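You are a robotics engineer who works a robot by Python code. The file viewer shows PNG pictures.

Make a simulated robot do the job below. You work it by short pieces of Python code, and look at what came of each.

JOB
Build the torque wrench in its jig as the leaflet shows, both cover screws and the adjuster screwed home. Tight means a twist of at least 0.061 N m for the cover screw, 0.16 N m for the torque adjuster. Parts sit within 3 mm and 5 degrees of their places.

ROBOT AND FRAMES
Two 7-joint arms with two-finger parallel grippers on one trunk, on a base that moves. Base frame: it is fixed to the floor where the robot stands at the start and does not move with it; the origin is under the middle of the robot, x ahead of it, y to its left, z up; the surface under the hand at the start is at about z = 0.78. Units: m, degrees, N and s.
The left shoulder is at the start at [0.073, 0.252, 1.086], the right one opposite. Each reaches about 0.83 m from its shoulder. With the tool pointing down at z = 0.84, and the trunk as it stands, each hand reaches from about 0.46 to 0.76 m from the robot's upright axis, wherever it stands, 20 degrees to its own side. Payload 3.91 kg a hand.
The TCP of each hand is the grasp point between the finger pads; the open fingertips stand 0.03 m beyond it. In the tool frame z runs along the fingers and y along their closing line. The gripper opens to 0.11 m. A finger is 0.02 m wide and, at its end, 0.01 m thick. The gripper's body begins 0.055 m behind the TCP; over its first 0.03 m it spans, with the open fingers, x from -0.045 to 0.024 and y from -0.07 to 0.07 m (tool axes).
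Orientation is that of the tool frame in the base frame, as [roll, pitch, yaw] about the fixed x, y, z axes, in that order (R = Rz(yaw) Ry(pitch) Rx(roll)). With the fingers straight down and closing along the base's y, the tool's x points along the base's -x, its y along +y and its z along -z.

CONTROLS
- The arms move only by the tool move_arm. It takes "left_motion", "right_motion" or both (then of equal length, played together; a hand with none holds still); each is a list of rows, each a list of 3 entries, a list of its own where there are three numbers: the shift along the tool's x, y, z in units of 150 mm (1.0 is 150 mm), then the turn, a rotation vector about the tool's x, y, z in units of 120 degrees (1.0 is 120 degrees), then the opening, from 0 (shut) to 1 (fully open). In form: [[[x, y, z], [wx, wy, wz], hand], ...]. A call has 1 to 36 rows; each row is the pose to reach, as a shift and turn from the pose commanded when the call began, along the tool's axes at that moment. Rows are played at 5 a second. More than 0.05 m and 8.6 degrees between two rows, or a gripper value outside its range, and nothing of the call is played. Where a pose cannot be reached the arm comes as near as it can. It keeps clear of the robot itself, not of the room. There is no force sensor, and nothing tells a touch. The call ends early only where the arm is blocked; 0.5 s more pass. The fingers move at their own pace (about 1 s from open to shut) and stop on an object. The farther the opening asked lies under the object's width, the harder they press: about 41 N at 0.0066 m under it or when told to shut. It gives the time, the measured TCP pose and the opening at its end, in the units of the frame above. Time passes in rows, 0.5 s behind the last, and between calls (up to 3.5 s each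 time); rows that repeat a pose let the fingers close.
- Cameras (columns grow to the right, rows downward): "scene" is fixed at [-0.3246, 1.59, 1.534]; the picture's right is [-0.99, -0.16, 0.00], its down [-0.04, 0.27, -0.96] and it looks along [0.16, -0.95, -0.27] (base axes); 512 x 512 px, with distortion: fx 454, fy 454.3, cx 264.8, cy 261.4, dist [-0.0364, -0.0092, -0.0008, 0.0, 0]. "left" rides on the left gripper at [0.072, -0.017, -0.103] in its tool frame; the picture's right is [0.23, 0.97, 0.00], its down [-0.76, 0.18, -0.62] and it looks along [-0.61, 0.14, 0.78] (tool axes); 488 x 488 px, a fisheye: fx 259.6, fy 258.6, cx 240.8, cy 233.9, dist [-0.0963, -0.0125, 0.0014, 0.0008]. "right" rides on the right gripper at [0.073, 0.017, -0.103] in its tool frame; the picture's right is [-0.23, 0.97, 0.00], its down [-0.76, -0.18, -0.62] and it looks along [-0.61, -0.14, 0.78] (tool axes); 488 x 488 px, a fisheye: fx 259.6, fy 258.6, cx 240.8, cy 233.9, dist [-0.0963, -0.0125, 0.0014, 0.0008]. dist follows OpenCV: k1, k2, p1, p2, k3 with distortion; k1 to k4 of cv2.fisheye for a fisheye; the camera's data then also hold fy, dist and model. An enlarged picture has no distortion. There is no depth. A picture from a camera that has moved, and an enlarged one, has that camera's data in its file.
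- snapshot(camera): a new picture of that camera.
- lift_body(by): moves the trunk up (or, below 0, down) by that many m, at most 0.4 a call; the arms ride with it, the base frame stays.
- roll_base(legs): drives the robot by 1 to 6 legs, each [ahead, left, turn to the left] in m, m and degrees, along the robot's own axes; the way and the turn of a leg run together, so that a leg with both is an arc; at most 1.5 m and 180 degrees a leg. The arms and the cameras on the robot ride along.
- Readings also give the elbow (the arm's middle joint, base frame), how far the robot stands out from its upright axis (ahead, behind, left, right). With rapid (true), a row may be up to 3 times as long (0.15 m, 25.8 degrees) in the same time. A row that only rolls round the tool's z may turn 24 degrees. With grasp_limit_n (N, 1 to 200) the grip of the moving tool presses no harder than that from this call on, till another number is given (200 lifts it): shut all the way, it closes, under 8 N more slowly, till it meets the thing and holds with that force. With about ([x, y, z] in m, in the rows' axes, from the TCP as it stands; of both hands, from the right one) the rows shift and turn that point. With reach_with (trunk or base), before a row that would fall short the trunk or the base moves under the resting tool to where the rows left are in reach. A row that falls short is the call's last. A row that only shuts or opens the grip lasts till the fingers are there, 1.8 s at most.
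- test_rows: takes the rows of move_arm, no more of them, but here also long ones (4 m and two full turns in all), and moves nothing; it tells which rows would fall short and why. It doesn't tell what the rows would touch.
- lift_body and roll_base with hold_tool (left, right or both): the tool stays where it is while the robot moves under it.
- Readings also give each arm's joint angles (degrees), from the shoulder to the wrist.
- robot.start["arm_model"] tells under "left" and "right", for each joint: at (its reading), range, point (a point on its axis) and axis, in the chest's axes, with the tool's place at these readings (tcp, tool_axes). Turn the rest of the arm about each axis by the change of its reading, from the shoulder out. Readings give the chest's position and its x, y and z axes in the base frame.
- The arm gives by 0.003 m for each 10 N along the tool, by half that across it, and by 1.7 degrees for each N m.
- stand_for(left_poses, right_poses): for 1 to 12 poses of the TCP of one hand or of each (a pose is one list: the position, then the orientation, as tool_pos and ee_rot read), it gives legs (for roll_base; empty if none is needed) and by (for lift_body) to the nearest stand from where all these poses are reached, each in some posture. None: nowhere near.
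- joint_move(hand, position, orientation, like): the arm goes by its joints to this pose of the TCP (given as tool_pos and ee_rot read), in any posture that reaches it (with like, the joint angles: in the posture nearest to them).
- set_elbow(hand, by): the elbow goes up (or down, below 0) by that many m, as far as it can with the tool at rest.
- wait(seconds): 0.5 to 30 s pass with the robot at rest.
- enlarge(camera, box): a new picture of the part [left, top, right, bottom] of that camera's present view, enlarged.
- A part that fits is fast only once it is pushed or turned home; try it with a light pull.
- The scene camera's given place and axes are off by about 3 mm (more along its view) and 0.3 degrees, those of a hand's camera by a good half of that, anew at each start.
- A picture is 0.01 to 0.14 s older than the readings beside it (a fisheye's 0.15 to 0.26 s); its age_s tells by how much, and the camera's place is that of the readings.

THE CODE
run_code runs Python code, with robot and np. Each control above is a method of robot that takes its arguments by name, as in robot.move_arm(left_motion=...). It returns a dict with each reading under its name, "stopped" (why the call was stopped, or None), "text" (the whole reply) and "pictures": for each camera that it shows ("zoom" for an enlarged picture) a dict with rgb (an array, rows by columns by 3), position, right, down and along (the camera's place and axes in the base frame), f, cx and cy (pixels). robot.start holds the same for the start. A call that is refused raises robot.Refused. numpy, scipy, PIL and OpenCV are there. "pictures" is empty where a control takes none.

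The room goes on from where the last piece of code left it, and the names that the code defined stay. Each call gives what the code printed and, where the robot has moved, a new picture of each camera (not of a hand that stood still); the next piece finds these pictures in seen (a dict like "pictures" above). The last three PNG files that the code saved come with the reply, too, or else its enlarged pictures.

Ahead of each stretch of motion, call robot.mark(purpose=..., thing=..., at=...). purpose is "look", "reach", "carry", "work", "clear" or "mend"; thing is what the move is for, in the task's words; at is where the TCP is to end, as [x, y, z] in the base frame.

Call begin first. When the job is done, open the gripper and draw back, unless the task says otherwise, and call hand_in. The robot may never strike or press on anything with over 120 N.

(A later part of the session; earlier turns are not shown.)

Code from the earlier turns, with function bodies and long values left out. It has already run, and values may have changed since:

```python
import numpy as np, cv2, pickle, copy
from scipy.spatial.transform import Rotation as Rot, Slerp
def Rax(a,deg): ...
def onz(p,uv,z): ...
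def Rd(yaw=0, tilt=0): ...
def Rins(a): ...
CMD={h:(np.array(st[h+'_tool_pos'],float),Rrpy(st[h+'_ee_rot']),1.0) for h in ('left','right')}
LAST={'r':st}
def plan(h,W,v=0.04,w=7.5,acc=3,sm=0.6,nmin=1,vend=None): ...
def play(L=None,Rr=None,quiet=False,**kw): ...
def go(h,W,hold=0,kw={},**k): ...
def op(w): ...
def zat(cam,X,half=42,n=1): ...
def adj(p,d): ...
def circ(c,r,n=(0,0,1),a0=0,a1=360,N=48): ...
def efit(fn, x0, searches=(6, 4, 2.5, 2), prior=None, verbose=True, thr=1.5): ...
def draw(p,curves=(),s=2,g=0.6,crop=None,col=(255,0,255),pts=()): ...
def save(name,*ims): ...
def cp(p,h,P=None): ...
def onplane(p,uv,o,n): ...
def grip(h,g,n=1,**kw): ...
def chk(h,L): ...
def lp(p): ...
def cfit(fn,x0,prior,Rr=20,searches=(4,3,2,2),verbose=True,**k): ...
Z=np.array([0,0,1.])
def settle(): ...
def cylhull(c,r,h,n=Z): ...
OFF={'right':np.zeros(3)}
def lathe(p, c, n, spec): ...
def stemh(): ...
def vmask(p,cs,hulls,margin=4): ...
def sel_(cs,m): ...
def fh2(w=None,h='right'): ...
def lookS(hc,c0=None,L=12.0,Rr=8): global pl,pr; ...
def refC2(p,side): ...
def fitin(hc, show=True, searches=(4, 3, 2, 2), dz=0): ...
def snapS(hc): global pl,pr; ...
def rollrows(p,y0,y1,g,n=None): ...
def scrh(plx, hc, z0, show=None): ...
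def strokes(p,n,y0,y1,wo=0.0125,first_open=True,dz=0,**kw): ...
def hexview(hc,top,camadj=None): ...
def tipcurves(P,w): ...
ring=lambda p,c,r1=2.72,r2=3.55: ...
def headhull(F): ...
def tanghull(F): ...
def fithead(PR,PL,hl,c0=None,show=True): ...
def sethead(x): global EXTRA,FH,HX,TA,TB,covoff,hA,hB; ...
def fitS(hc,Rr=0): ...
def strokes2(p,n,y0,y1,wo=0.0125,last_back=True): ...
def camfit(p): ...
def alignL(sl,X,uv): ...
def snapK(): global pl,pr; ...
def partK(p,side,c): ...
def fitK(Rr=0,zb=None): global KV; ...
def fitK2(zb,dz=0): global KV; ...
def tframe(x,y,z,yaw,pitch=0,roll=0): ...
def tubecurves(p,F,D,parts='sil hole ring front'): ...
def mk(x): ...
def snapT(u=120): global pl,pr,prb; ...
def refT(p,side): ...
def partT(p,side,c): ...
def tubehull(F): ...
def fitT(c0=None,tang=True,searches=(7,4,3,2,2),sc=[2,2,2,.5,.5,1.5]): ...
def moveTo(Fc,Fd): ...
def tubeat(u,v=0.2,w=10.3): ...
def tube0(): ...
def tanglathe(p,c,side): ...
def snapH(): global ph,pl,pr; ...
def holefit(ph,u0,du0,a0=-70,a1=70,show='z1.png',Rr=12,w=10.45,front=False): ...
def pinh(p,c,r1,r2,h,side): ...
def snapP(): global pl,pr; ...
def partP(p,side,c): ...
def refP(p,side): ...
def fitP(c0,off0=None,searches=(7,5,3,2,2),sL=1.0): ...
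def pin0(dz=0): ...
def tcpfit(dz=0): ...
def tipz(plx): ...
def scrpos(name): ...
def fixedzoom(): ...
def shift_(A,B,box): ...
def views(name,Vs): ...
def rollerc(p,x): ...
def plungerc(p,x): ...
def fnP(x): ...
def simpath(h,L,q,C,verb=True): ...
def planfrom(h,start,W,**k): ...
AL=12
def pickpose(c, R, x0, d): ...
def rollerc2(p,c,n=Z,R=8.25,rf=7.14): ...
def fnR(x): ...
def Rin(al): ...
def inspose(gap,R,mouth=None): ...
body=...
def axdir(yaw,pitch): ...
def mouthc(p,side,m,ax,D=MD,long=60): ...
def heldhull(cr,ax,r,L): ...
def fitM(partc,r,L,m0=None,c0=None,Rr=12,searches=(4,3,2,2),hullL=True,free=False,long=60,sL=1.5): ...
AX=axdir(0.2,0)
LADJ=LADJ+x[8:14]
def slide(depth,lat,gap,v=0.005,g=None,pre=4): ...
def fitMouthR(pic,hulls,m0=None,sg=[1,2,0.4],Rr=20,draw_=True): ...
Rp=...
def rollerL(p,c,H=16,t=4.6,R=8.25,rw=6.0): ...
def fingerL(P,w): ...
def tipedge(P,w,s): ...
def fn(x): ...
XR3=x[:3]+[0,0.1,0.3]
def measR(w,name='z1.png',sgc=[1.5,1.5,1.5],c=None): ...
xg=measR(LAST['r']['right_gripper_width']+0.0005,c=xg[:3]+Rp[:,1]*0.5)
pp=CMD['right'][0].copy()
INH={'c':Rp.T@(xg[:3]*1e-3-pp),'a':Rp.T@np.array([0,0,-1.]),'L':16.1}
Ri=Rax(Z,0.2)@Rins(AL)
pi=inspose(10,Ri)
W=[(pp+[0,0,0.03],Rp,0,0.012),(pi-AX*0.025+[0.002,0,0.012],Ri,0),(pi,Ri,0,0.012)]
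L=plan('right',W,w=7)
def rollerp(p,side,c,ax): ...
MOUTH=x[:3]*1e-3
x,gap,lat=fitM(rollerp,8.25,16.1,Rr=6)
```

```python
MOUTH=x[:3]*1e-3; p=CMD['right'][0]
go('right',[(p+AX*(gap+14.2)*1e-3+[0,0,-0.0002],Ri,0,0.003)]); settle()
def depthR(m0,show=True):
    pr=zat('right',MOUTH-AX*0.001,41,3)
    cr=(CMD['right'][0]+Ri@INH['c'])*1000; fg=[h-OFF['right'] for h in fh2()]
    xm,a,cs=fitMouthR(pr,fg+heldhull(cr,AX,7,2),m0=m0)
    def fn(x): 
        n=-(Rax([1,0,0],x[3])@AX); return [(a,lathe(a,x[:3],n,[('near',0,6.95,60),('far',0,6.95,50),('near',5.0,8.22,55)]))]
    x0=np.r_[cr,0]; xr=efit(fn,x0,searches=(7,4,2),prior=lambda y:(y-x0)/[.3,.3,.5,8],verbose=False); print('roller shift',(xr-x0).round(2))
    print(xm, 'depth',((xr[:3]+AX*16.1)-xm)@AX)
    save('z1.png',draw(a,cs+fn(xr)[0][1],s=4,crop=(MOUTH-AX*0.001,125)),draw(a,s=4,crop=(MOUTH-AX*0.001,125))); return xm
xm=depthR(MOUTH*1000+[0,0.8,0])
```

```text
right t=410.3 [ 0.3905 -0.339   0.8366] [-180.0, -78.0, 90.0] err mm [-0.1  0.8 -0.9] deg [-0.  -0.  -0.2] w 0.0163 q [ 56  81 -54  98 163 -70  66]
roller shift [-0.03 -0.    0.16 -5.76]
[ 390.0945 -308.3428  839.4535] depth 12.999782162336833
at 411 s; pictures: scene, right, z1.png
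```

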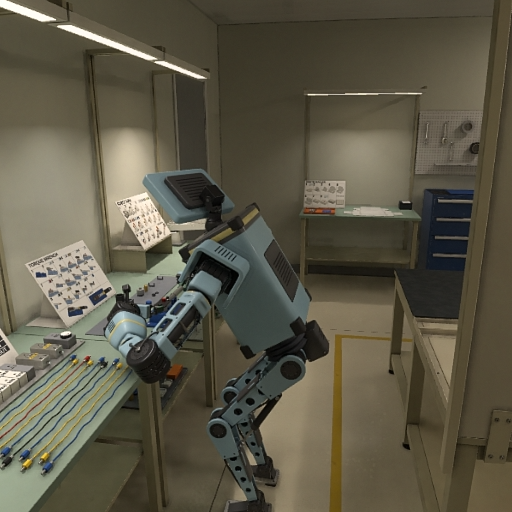

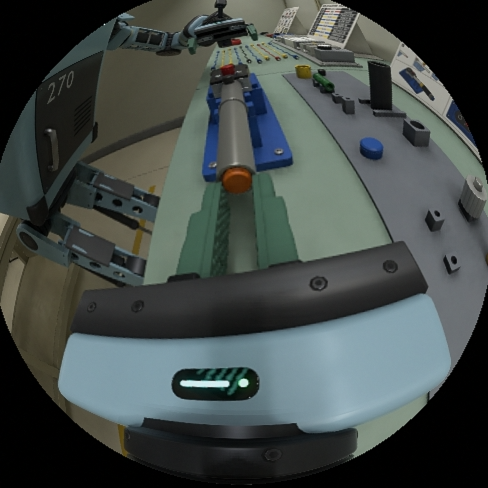

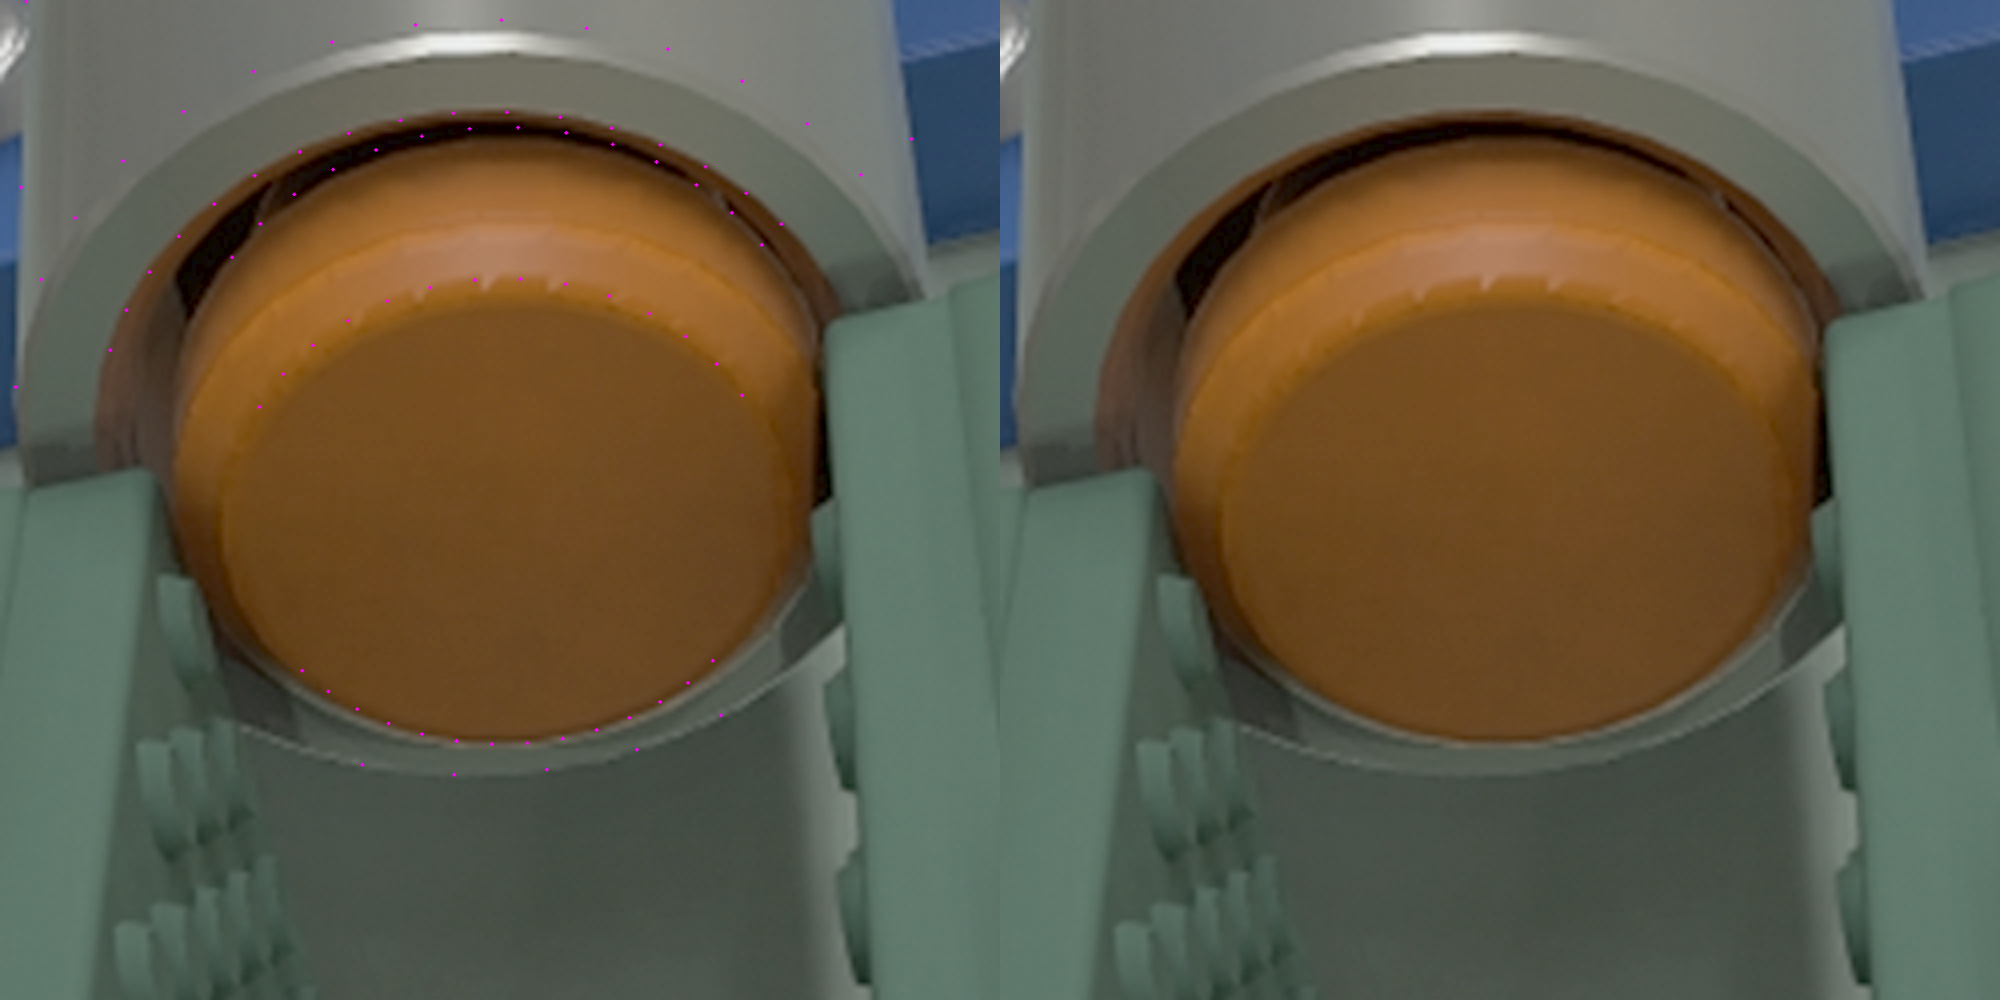

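```python
p=CMD['right'][0].copy()
play(None,[(p,Ri,op(0.012)),(p,Ri,op(0.0155)),(p-AX*0.0003,Ri,op(0.019))]); settle()
pr=zat('right',MOUTH-AX*0.001,41,3); a=cp(pr,'right')
save('z1.png',draw(a,s=4,crop=(MOUTH-AX*0.001,125)))
```

```text
right t=412.2 [ 0.391  -0.3397  0.838 ] [179.9, -78.0, 90.1] err mm [0.4 0.4 0.5] deg [ 0.   -0.02 -0.2 ] w 0.0193 q [ 56  81 -54  98 163 -70  66]
at 413 s; pictures: scene, right, z1.png
```

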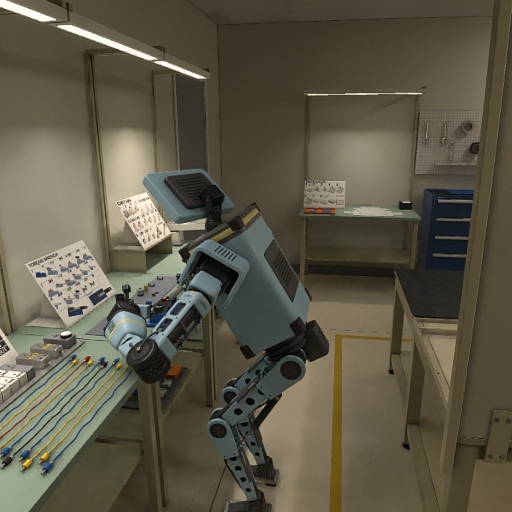

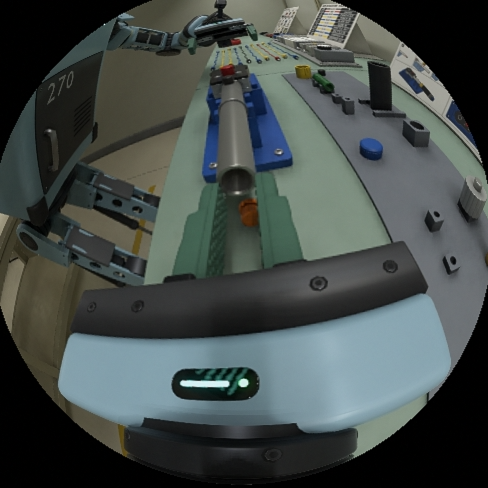

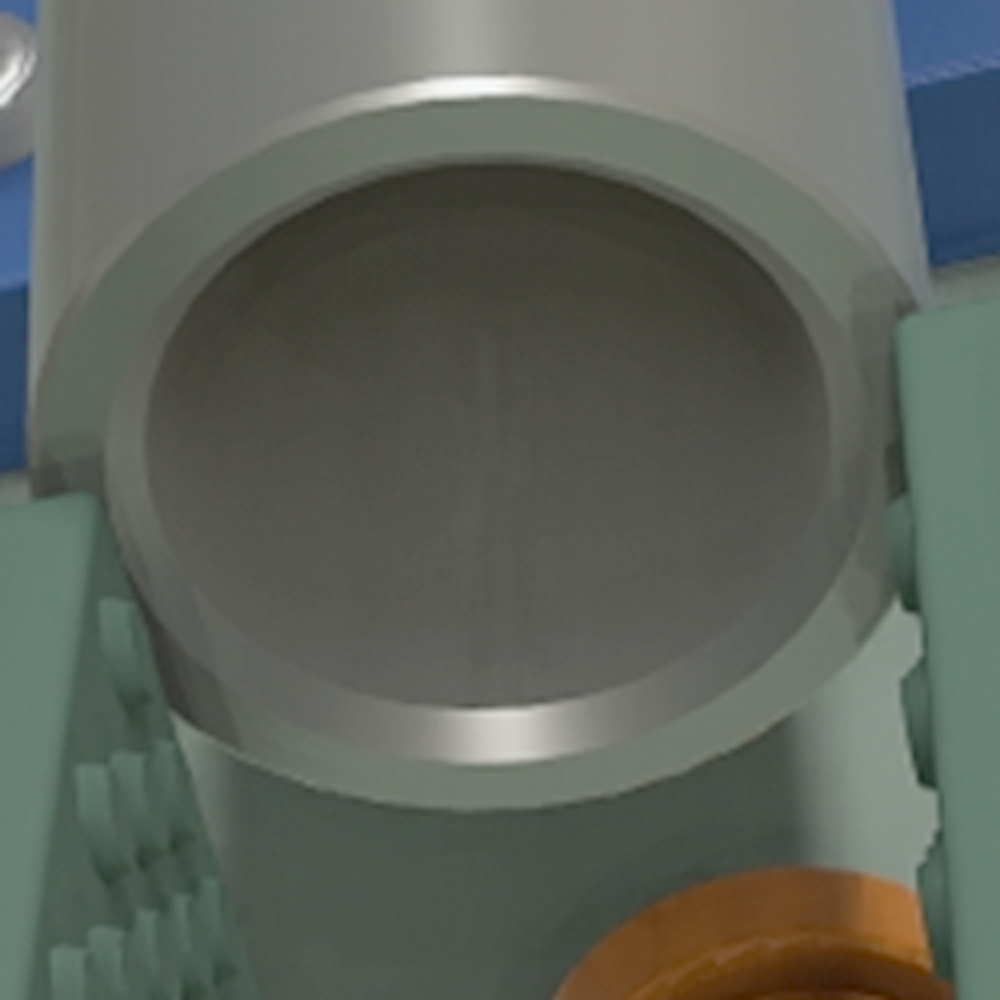

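```python
sr=cp(robot.snapshot(camera='right')['pictures']['right'],'right'); Xo=onz(sr,(250,212),0.788); print(Xo)
za=cp(zat('right',Xo,41,3),'right'); zb=zat('left',Xo,41,3); zs=zat('scene',Xo,42,2)
save('z1.png',draw(za,s=2),draw(zb,s=3,crop=(Xo,80)),draw(zs,[circ(Xo,0.008)],s=3,crop=(Xo,80)))
```

```text
[ 0.3891 -0.2853  0.788 ]
at 413 s; pictures: z1.png
```

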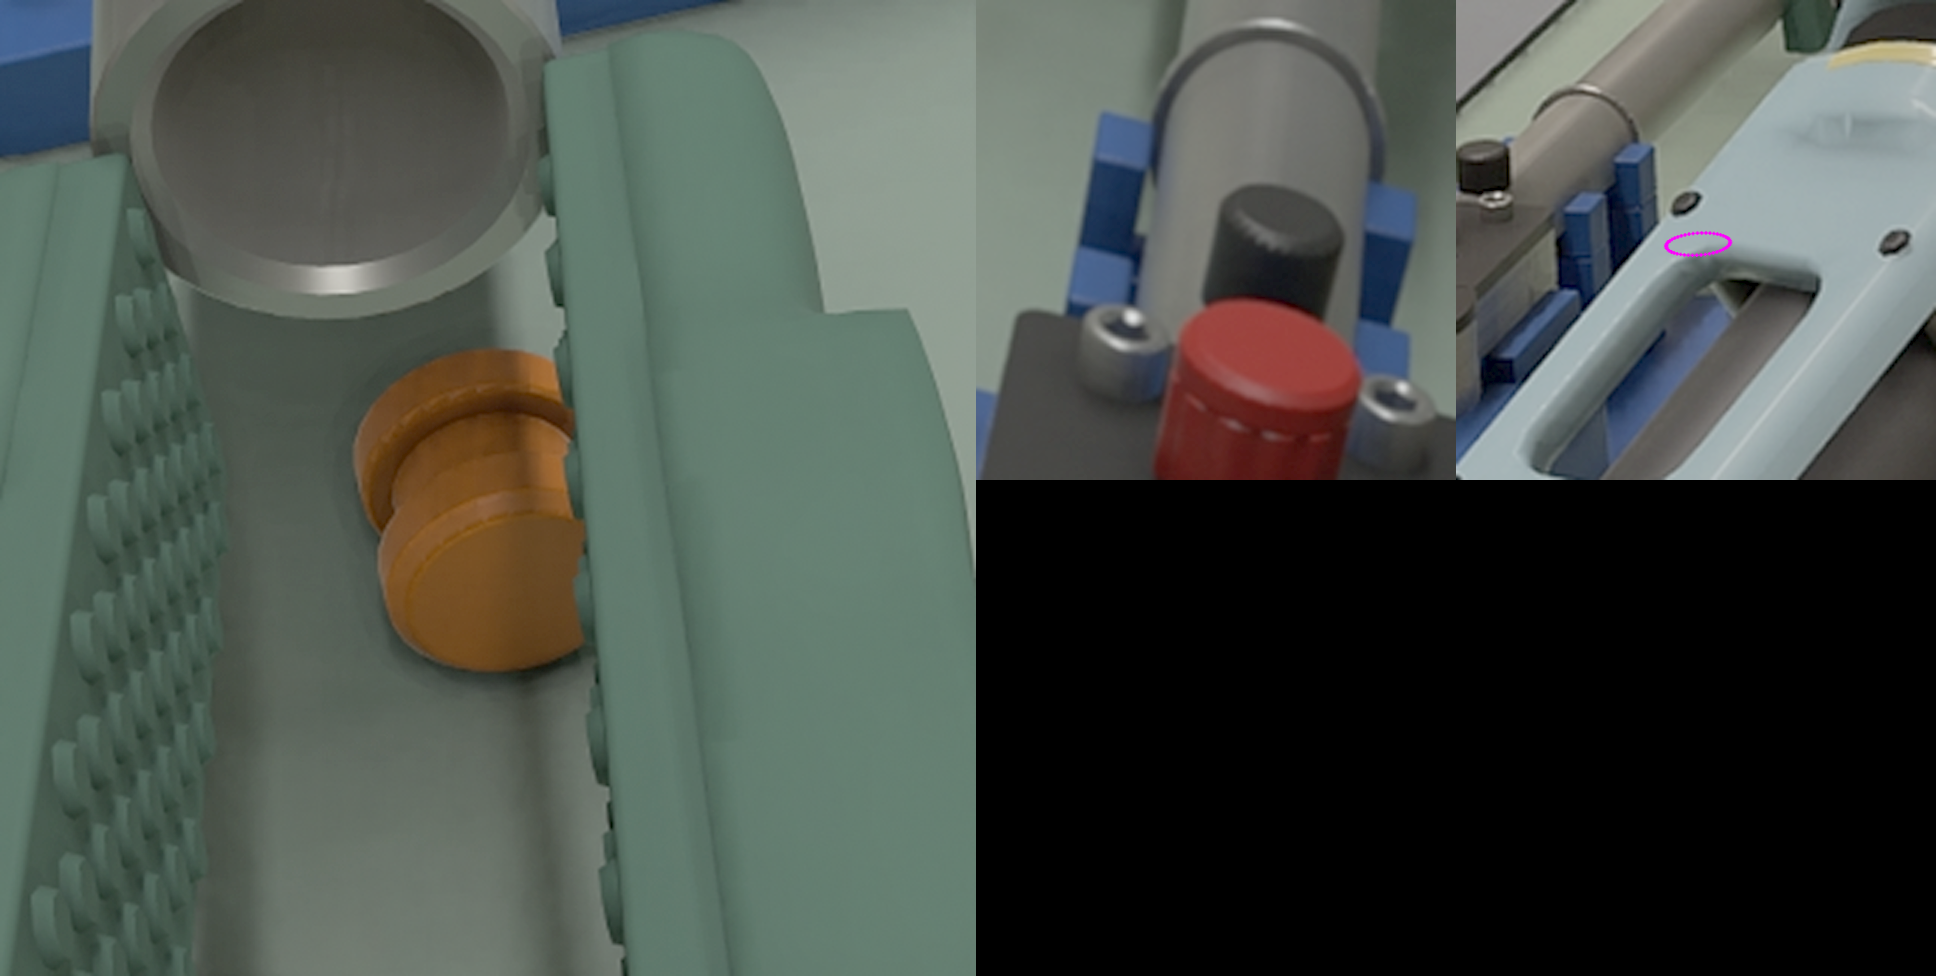

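```python
def eul(R): return Rot.from_matrix(R).as_euler('xyz',degrees=True).tolist()
rp=[list(CMD['right'][0])+eul(Ri), list(CMD['right'][0]-AX*0.04)+eul(Ri)]
for nm,RL in (('vert',Rd(-90,0)),('x10',Rax([0,1,0],-10)@Rd(-90,0)),('x15 y5',Rax([0,1,0],-15)@Rd(-90,5)),('vert yaw-75',Rd(-75,0))):
    for sgn in (1,-1):
        tip=np.array([0.3905,-0.325,0.839]); pL=tip-RL[:,2]*0.03+RL[:,1]*sgn*0.022
        print(nm,sgn,pL.round(3),robot.stand_for(left_poses=[list(pL)+eul(RL),list(pL+[0,0,0.03])+eul(RL)],right_poses=rp)['text'])
RL=Rd(-90,0); pL=np.array([0.37,-0.325,0.869])
print(chk('left',plan('left',[(pL+[0,0.2,0.06],Rd(-90,30),0.3),(pL+[0,0,0.04],RL,0.3),(pL,RL,0.3)])))
print(LAST['r']['stands out'],LAST['r']['left_joint angles'])
```

```text
vert 1 [ 0.413 -0.325  0.869] legs: [[0.0, -0.225, 0.0]]
by: 0.0
vert -1 [ 0.368 -0.325  0.869] legs: [[0.075, -0.075, 0.0], [0.0, 0.0, -15.0]]
by: 0.0
x10 1 [ 0.407 -0.325  0.872] legs: [[0.075, -0.075, 0.0], [0.0, 0.0, -15.0]]
by: 0.0
x10 -1 [ 0.364 -0.325  0.865] legs: [[0.0, -0.075, 0.0], [0.0, 0.0, -15.0]]
by: 0.0
x15 y5 1 [ 0.404 -0.322  0.874] legs: [[0.0, -0.15, 0.0]]
by: 0.0
x15 y5 -1 [ 0.362 -0.322  0.862] legs: [[0.0, -0.15, 0.0]]
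by: 0.0
vert yaw-75 1 [ 0.412 -0.319  0.869] legs: [[0.075, -0.15, 0.0]]
by: 0.0
vert yaw-75 -1 [ 0.369 -0.331  0.869] legs: [[0.075, -0.075, 0.0], [0.0, 0.0, -15.0]]
by: 0.0
left hand would fall short: row 29, 30, 31, 32, 33, 34 (row 29: the arm would meet the robot's body; short by 0.008 m and 1.0 degrees; no clear posture reaches the last pose from here; it does with the base 0.0 m ahead and -0.2 to the left; with reach_with the robot looks for a place from which the rows are in reach)
[0.459, 0.307, 0.596, 0.639] [59.9, 56.6, -44.7, 126.3, 116.3, -42.1, 122.0]
at 413 s; pictures: scene
```

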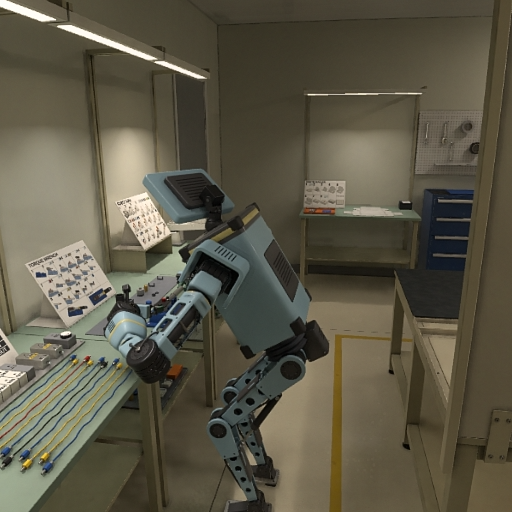

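```python
def lyingc(p,x):
    n=-(Rax(Z,x[3])@np.array([0,1.,0]))
    return lathe(p,x[:3],n,[('full',0,6.95,36),('near',5.0,8.22,75),('near',15.1,8.22,75),('near',10.9,6.25,70),('sil',1.6,8.22,4.5),('sil',11.7,8.22,14.5)])
c=onplane(za,(505/2,592/2),[0,0,0.788],Z); print(c)
fg=[h-OFF['right'] for h in fh2(0.0175)]
x0=np.r_[c*1000,5]
M=vmask(za,lyingc(za,x0),fg,5); fn=lambda x:[(za,sel_(lyingc(za,x),M))]
xl=efit(fn,x0,searches=(8,6,4,3,2),prior=lambda y:(y-x0)/[5,5,2,20])
save('z1.png',draw(za,fn(xl)[0][1],s=5,crop=(xl[:3]*1e-3+[0,0.008,0],100)))
```

```text
[ 0.3901 -0.2939  0.788 ]
fit [ 390.69 -295.15  788.64    7.19] 
 sd [0.15 0.74 0.74 0.39] medres 0.06
at 413 s; pictures: z1.png
```

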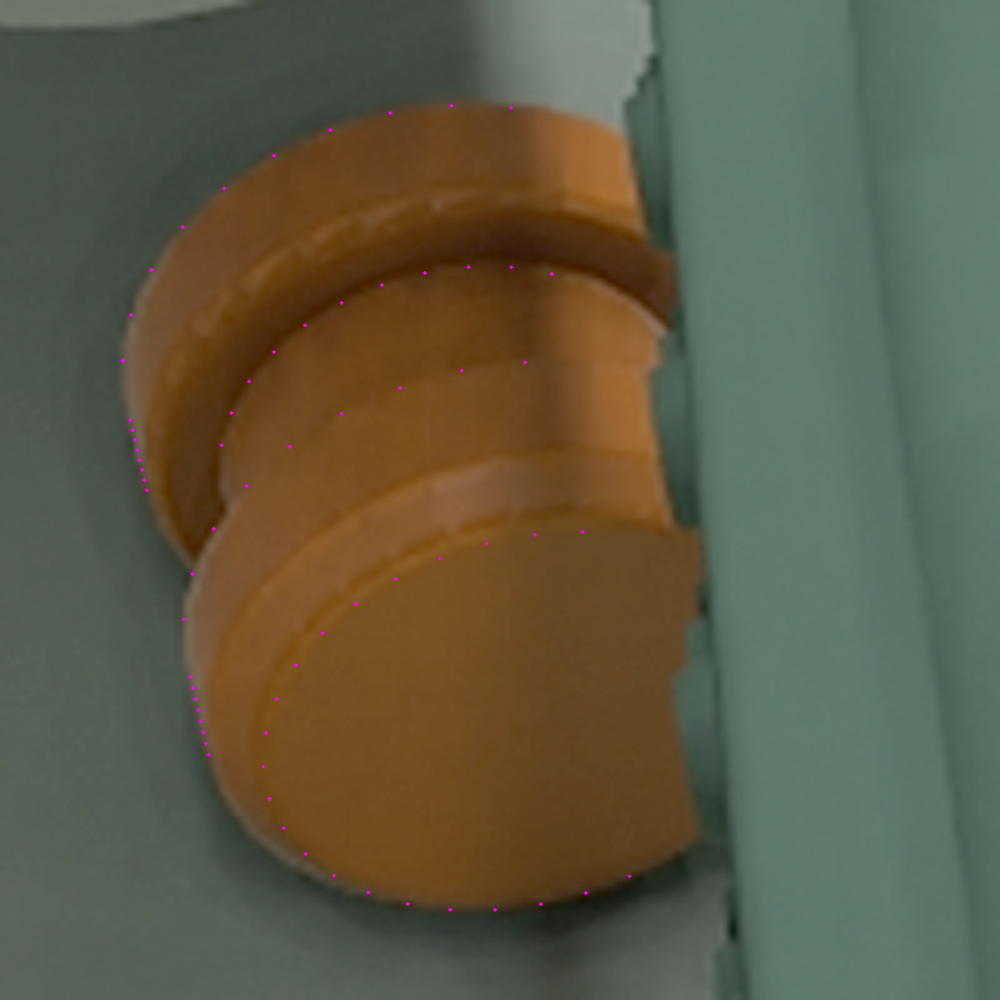

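```python
p=CMD['right'][0].copy(); A2=30; R2=Rax(Z,xl[3])@Rins(A2); ar=Rax(Z,xl[3])@np.array([0,1.,0])
def lyingpose(xl):
    T=xl[:3]*1e-3+ar*0.0055+R2[:,0]*0.0032      # fingertip centre: 3.2 mm up the end edge from the roller's axis
    return T-R2[:,2]*0.03
p2=lyingpose(xl); print('low corner z',(p2+R2@[-0.01,0,0.03])[2])
W=[(p-AX*0.018+[0,0,0.002],Ri,op(0.026),0.008),(p2-ar*0.036+[0,0,0.018],R2,op(0.027),0.015),(p2-ar*0.014+[0,0,0.004],R2,op(0.027),0.008)]
L=plan('right',W,w=6,sm=0.4); print(len(L),chk('right',L),min((p+body@R.T)[:,2].min() for p,R,g in L))
fing=np.array([[x,y,z] for x in(-0.01,0.01) for y in(-0.0135,0.0135) for z in np.linspace(-0.03,0.03,13)])
def tubeclear(L): 
    out=[]
    for p,R,g in L:
        X=p+fing@R.T-MOUTH; u=X@AX; rr=np.linalg.norm(X-u[:,None]*AX,axis=1); out.append(np.min(np.hypot(np.maximum(-u,0),np.maximum(rr-0.012,0))))
    return (np.array(out)*1000).round(1)
print(tubeclear(L))
robot.mark(purpose='mend',thing='orange roller',at=p2.tolist())
play(None,L); settle()
za=cp(zat('right',xl[:3]*1e-3+ar*0.006,46,3),'right')
fg=[h-OFF['right'] for h in fh2(0.026)]
M=vmask(za,lyingc(za,xl),fg,5); fn=lambda x:[(za,sel_(lyingc(za,x),M))]; x0=xl.copy()
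xl2=cfit(fn,x0,lambda y:(y-x0)/[2,2,1.5,3],Rr=20,searches=(4,3,2))
save('z1.png',draw(za,fn(xl2)[0][1],s=2))
```

```text
low corner z 0.7827480311884241
12 every row is in reach 0.7989371420559688
[ 1.6  4.5 10.8 15.6 13.7 13.  14.7 15.6 15.8 16.2 16.2 16.4]
right t=415.3 [ 0.3951 -0.3266  0.8118] [-179.8, -59.9, 96.9] err mm [0.3 1.2 1.4] deg [-0.11  0.09 -0.11] w 0.0262 q [ 63  78 -54 101 139 -68  80]
shifts [array([4., 4.])]
fit [ 391.22 -295.99  788.81    6.44] 
 sd [0.1  0.29 0.46 0.4 ] medres 0.08
at 416 s; pictures: scene, right, z1.png
```

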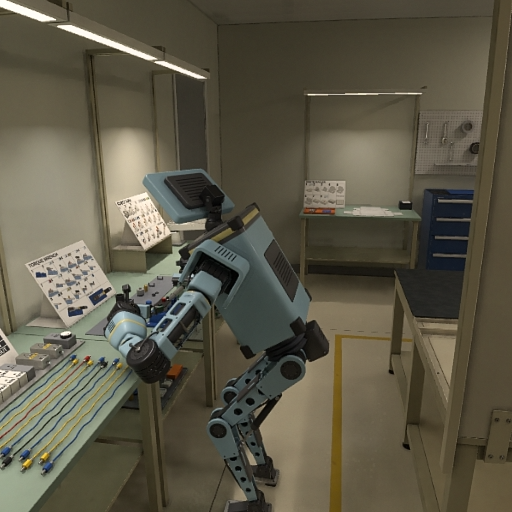

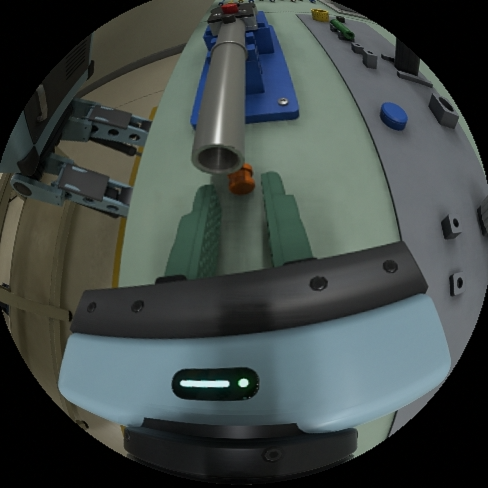

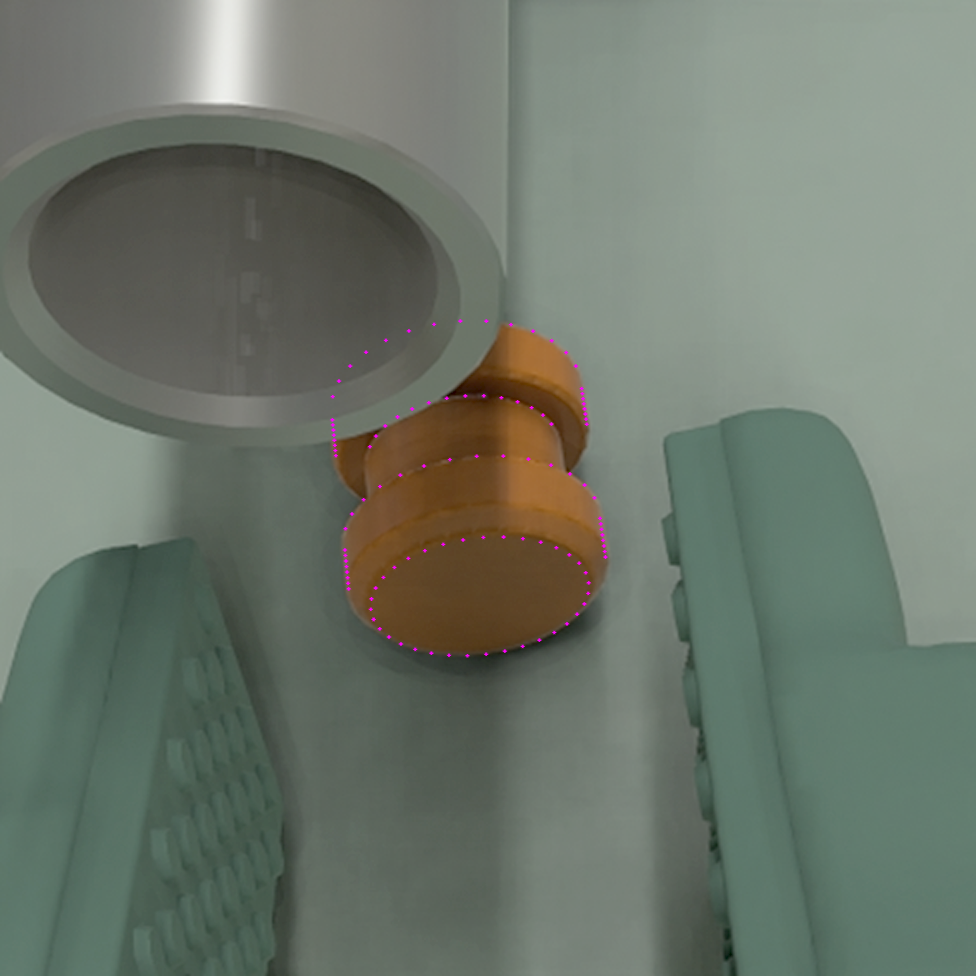

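```python
p2=lyingpose(xl2)
go('right',[(p2-ar*0.005+[0,0,0.0005],R2,op(0.025),0.005),(p2,R2,op(0.023),0.004)],sm=0.3)
grip('right',0,grasp_limit_n=15); settle()
za=cp(zat('right',xl2[:3]*1e-3+ar*0.004,46,3),'right')
fg=[h-OFF['right'] for h in fh2()]+[cylhull(MOUTH,0.012,0.15,-AX)]
M=vmask(za,lyingc(za,xl2),fg,5); fn=lambda x:[(za,sel_(lyingc(za,x),M))]; x0=xl2.copy()
xl3=cfit(fn,x0,lambda y:(y-x0)/[1.5,1.5,.6,2],Rr=12,searches=(4,3,2))
print(R2.T@(xl3[:3]-p2*1000))
save('z1.png',draw(za,fn(xl3)[0][1],s=2))
INH={'c':R2.T@(xl3[:3]*1e-3-p2),'a':R2.T@ar,'L':16.1}
R3=Rd(-30,A2); S3=np.array([0.465,-0.43,0.7800]); p3=S3-R3@(INH['c']+INH['a']*0.0161)
W=[(p2-ar*0.012+[0,0,0.005],R2,0,0.008),(p2-ar*0.05+[0,0,0.014],R2,0,0.02),(p3+[0,0,0.03],R3,0),(p3+[0,0,0.006],R3,0,0.01)]
L=plan('right',W,w=7,sm=0.45); print(len(L),chk('right',L),min((p+body@R.T)[:,2].min() for p,R,g in L)); print(tubeclear(L))
cam=np.array([[0.072+a,0.017+b,-0.103+c] for a in(-.02,.02) for b in(-.02,.02) for c in(-.03,.015)])
def clearpts(L,pts):
    out=[]
    for p,R,g in L:
        X=p+pts@R.T-MOUTH; u=X@AX; rr=np.linalg.norm(X-u[:,None]*AX,axis=1); out.append(np.min(np.hypot(np.maximum(-u,0),np.maximum(rr-0.012,0))))
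    return (np.array(out)*1000).round(0)
bodyD=np.array([[x,y,z] for x in np.linspace(-0.045,0.024,4) for y in np.linspace(-0.07,0.07,8) for z in(-0.055,-0.085)])
print(clearpts(L,cam),clearpts(L,bodyD))
```

```text
right t=417.2 [ 0.3938 -0.3135  0.8048] [-179.6, -59.9, 97.0] err mm [ 0.2  1.2 -1.8] deg [-0.12  0.19  0.16] w 0.0236 q [ 62  77 -54 103 138 -66  82]
right t=418.5 [ 0.3939 -0.3134  0.8049] [-179.8, -59.9, 97.1] err mm [ 0.3  1.3 -1.7] deg [-0.11  0.09  0.09] w 0.016 q [ 62  77 -54 103 138 -66  82]
shifts [array([-2., -5.])]
fit [ 391.16 -295.64  789.42    7.31] 
 sd [0.19 0.31 0.54 1.07] medres 0.09
[-5.2436 -0.0082 25.2347]
24 every row is in reach 0.7956095802728166
[13.3 13.7 15.1 19.  26.  32.9 37.7 42.8 48.1 53.8 59.7 65.9 72.1 77.8 83.  87.3 90.8 93.3 95.2 96.7 95.8 95.  94.7 94.6]
[ 73.  76.  84.  99. 115. 120. 119. 118. 116. 112. 107. 103.  96.  88.  80.  71.  62.  53.  45.  39.  33.  29.  27.  26.] [42. 46. 54. 70. 87. 93. 93. 93. 93. 93. 92. 91. 89. 87. 84. 81. 77. 73. 67. 62. 57. 54. 52. 51.]
at 419 s; pictures: scene, right, z1.png
```

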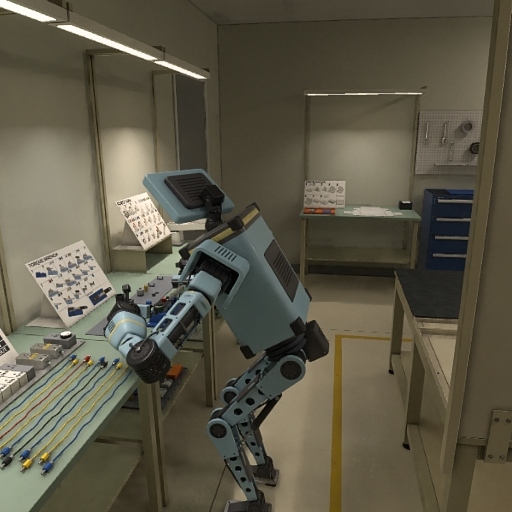

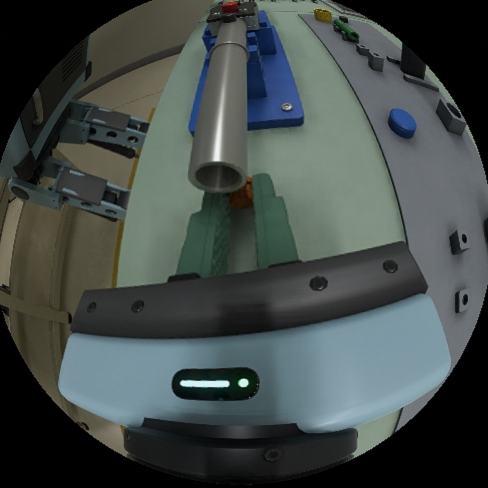

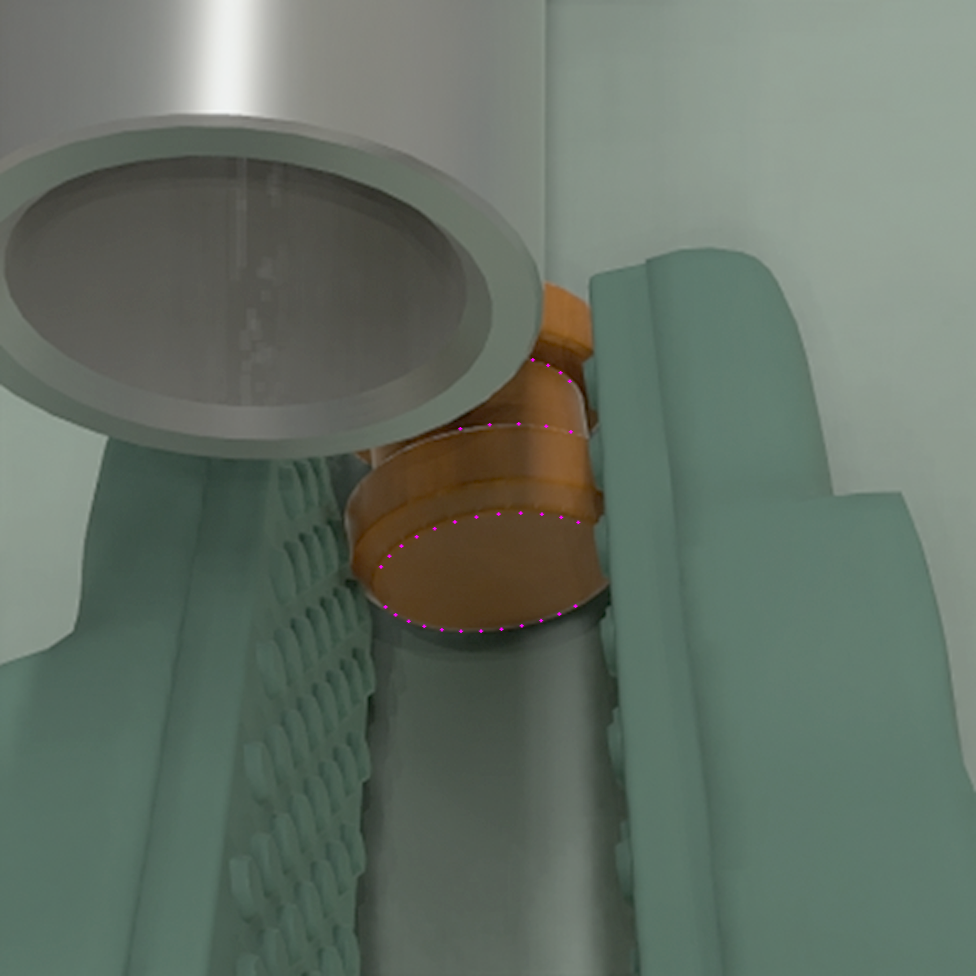

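```python
W=W[:3]+[(p3+[0,0,0.006],R3,0,0.01),(p3+[0,0,-0.0007],R3,0,0.003)]
robot.mark(purpose='mend',thing='orange roller',at=p3.tolist())
go('right',W,w=7,sm=0.45); settle()
XR3=(S3+[0,0,0.0161])*1000
pr=cp(zat('right',XR3*1e-3-[0,0,0.004],44,3),'right'); pl=zat('left',XR3*1e-3-[0,0,0.005],41,4); l=adj(lp(pl),LADJ)
save('z1.png',draw(pr,rollerc2(pr,XR3),s=2),draw(l,s=10,crop=(XR3*1e-3-[0,0,0.005],48)))
```

```text
right t=424.3 [ 0.452  -0.4207  0.8147] [179.8, 29.9, 149.7] err mm [1.9 0.7 0.1] deg [ 0.2 -0.  -0.2] w 0.0159 q [ 70  80 -57 128  43 -76  83]
at 425 s; pictures: scene, right, z1.png
```

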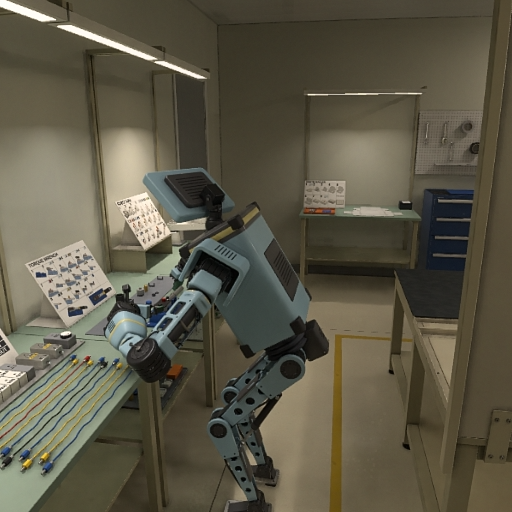

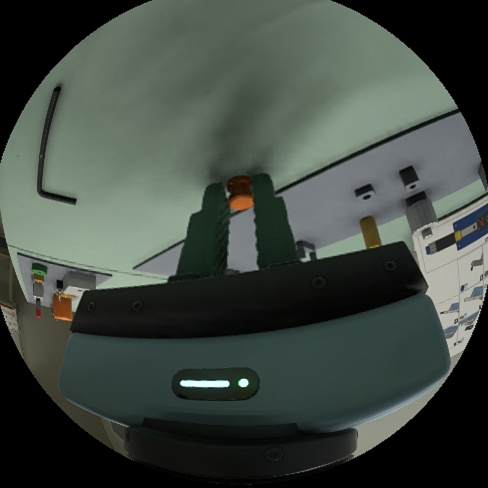

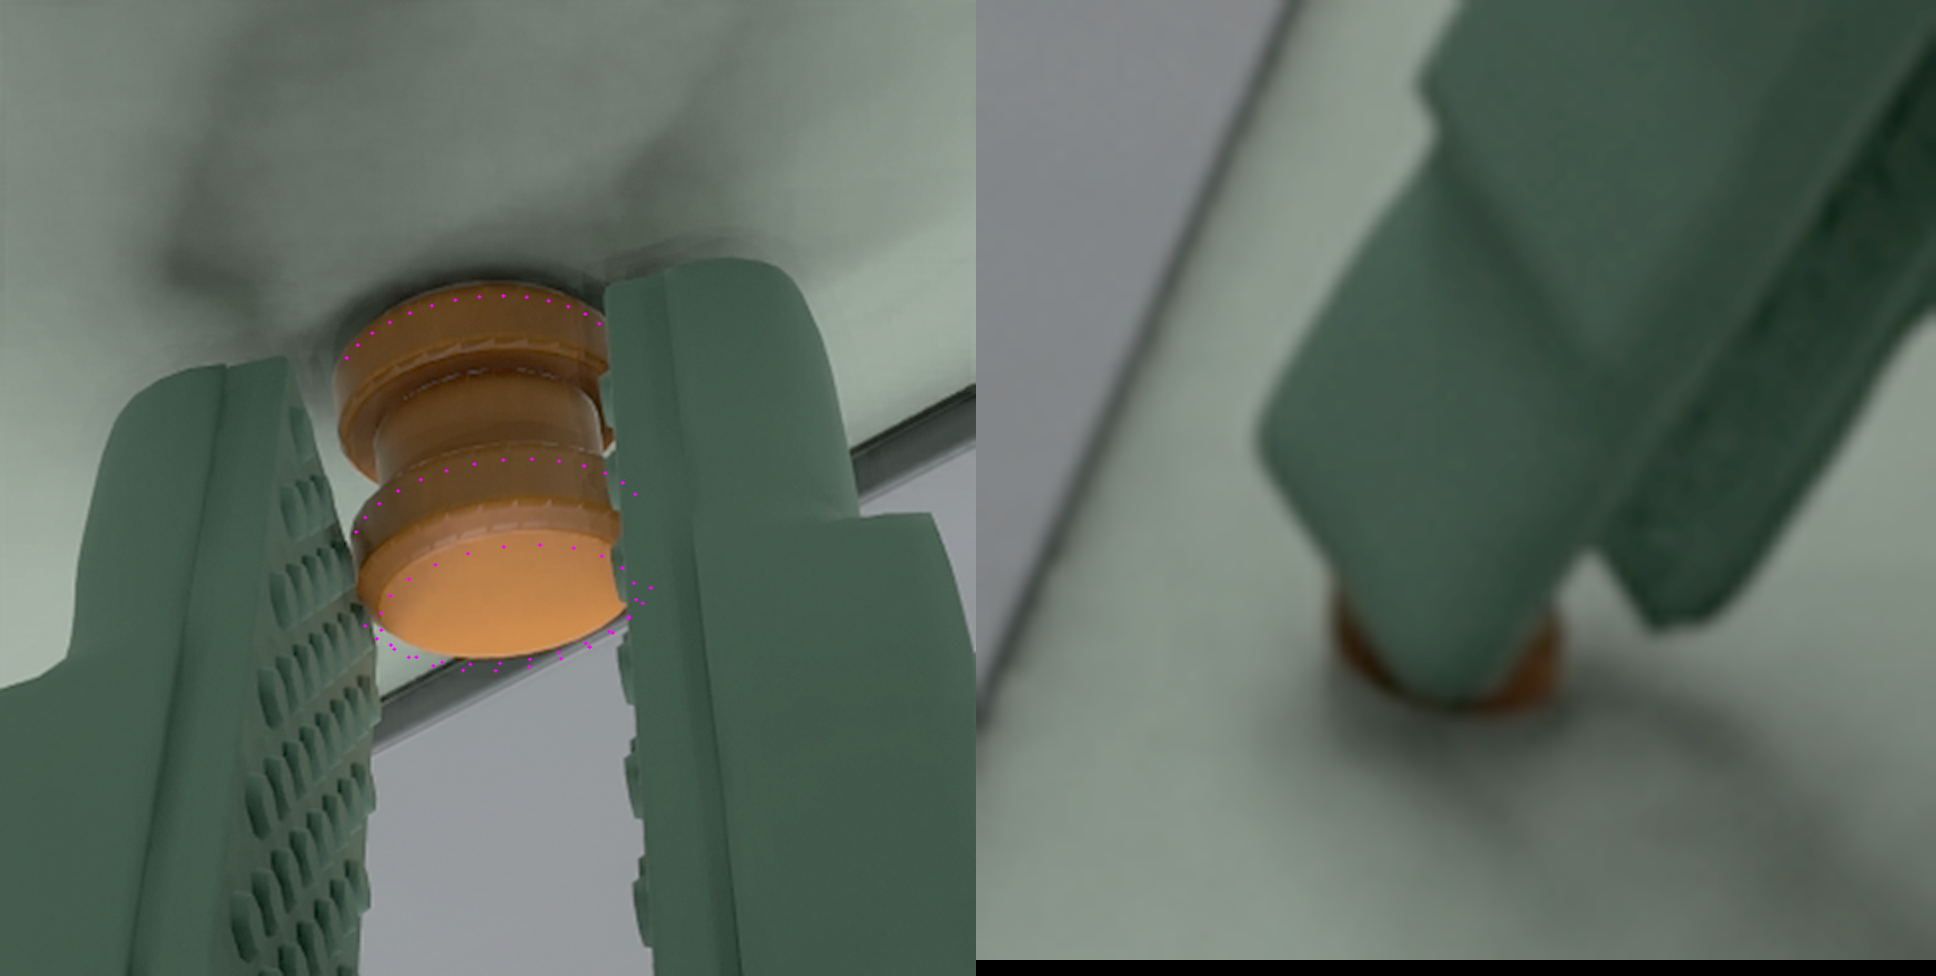

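```python
grip('right',op(0.024))
XR3=np.array([465.0,-430.0,795.4]); Rp=Rd(-60,AL); pp=pickpose(XR3*1e-3,Rp,7.5,1.6)
go('right',[(pp+[0,0,0.006],Rp,op(0.024),0.006),(pp,Rp,op(0.024),0.003)],w=6,sm=0.4); settle()
xg=measR(0.024,sgc=[2,2,1.5])
```

```text
right t=425.4 [ 0.4504 -0.4212  0.8128] [179.8, 29.9, 149.7] err mm [ 0.3  0.2 -1.8] deg [ 0.2 -0.  -0.2] w 0.0242 q [ 70  80 -57 128  43 -76  83]
right t=427.9 [ 0.4644 -0.4313  0.8238] [-179.9, 12.1, 120.2] err mm [-1.1 -0.3 -0.9] deg [-0.14  0.03  0.18] w 0.0242 q [ 78  71 -53 112  64 -92  97]
fit [ 466.38 -430.67  795.33   -1.11    0.02   -0.15] 
 sd [0.08 0.21 0.28 0.21 0.69 0.91] medres 0.10
in tool [ 5.94  0.86 28.76] d 1.26 x0 6.20
at 428 s; pictures: scene, right, z1.png
```

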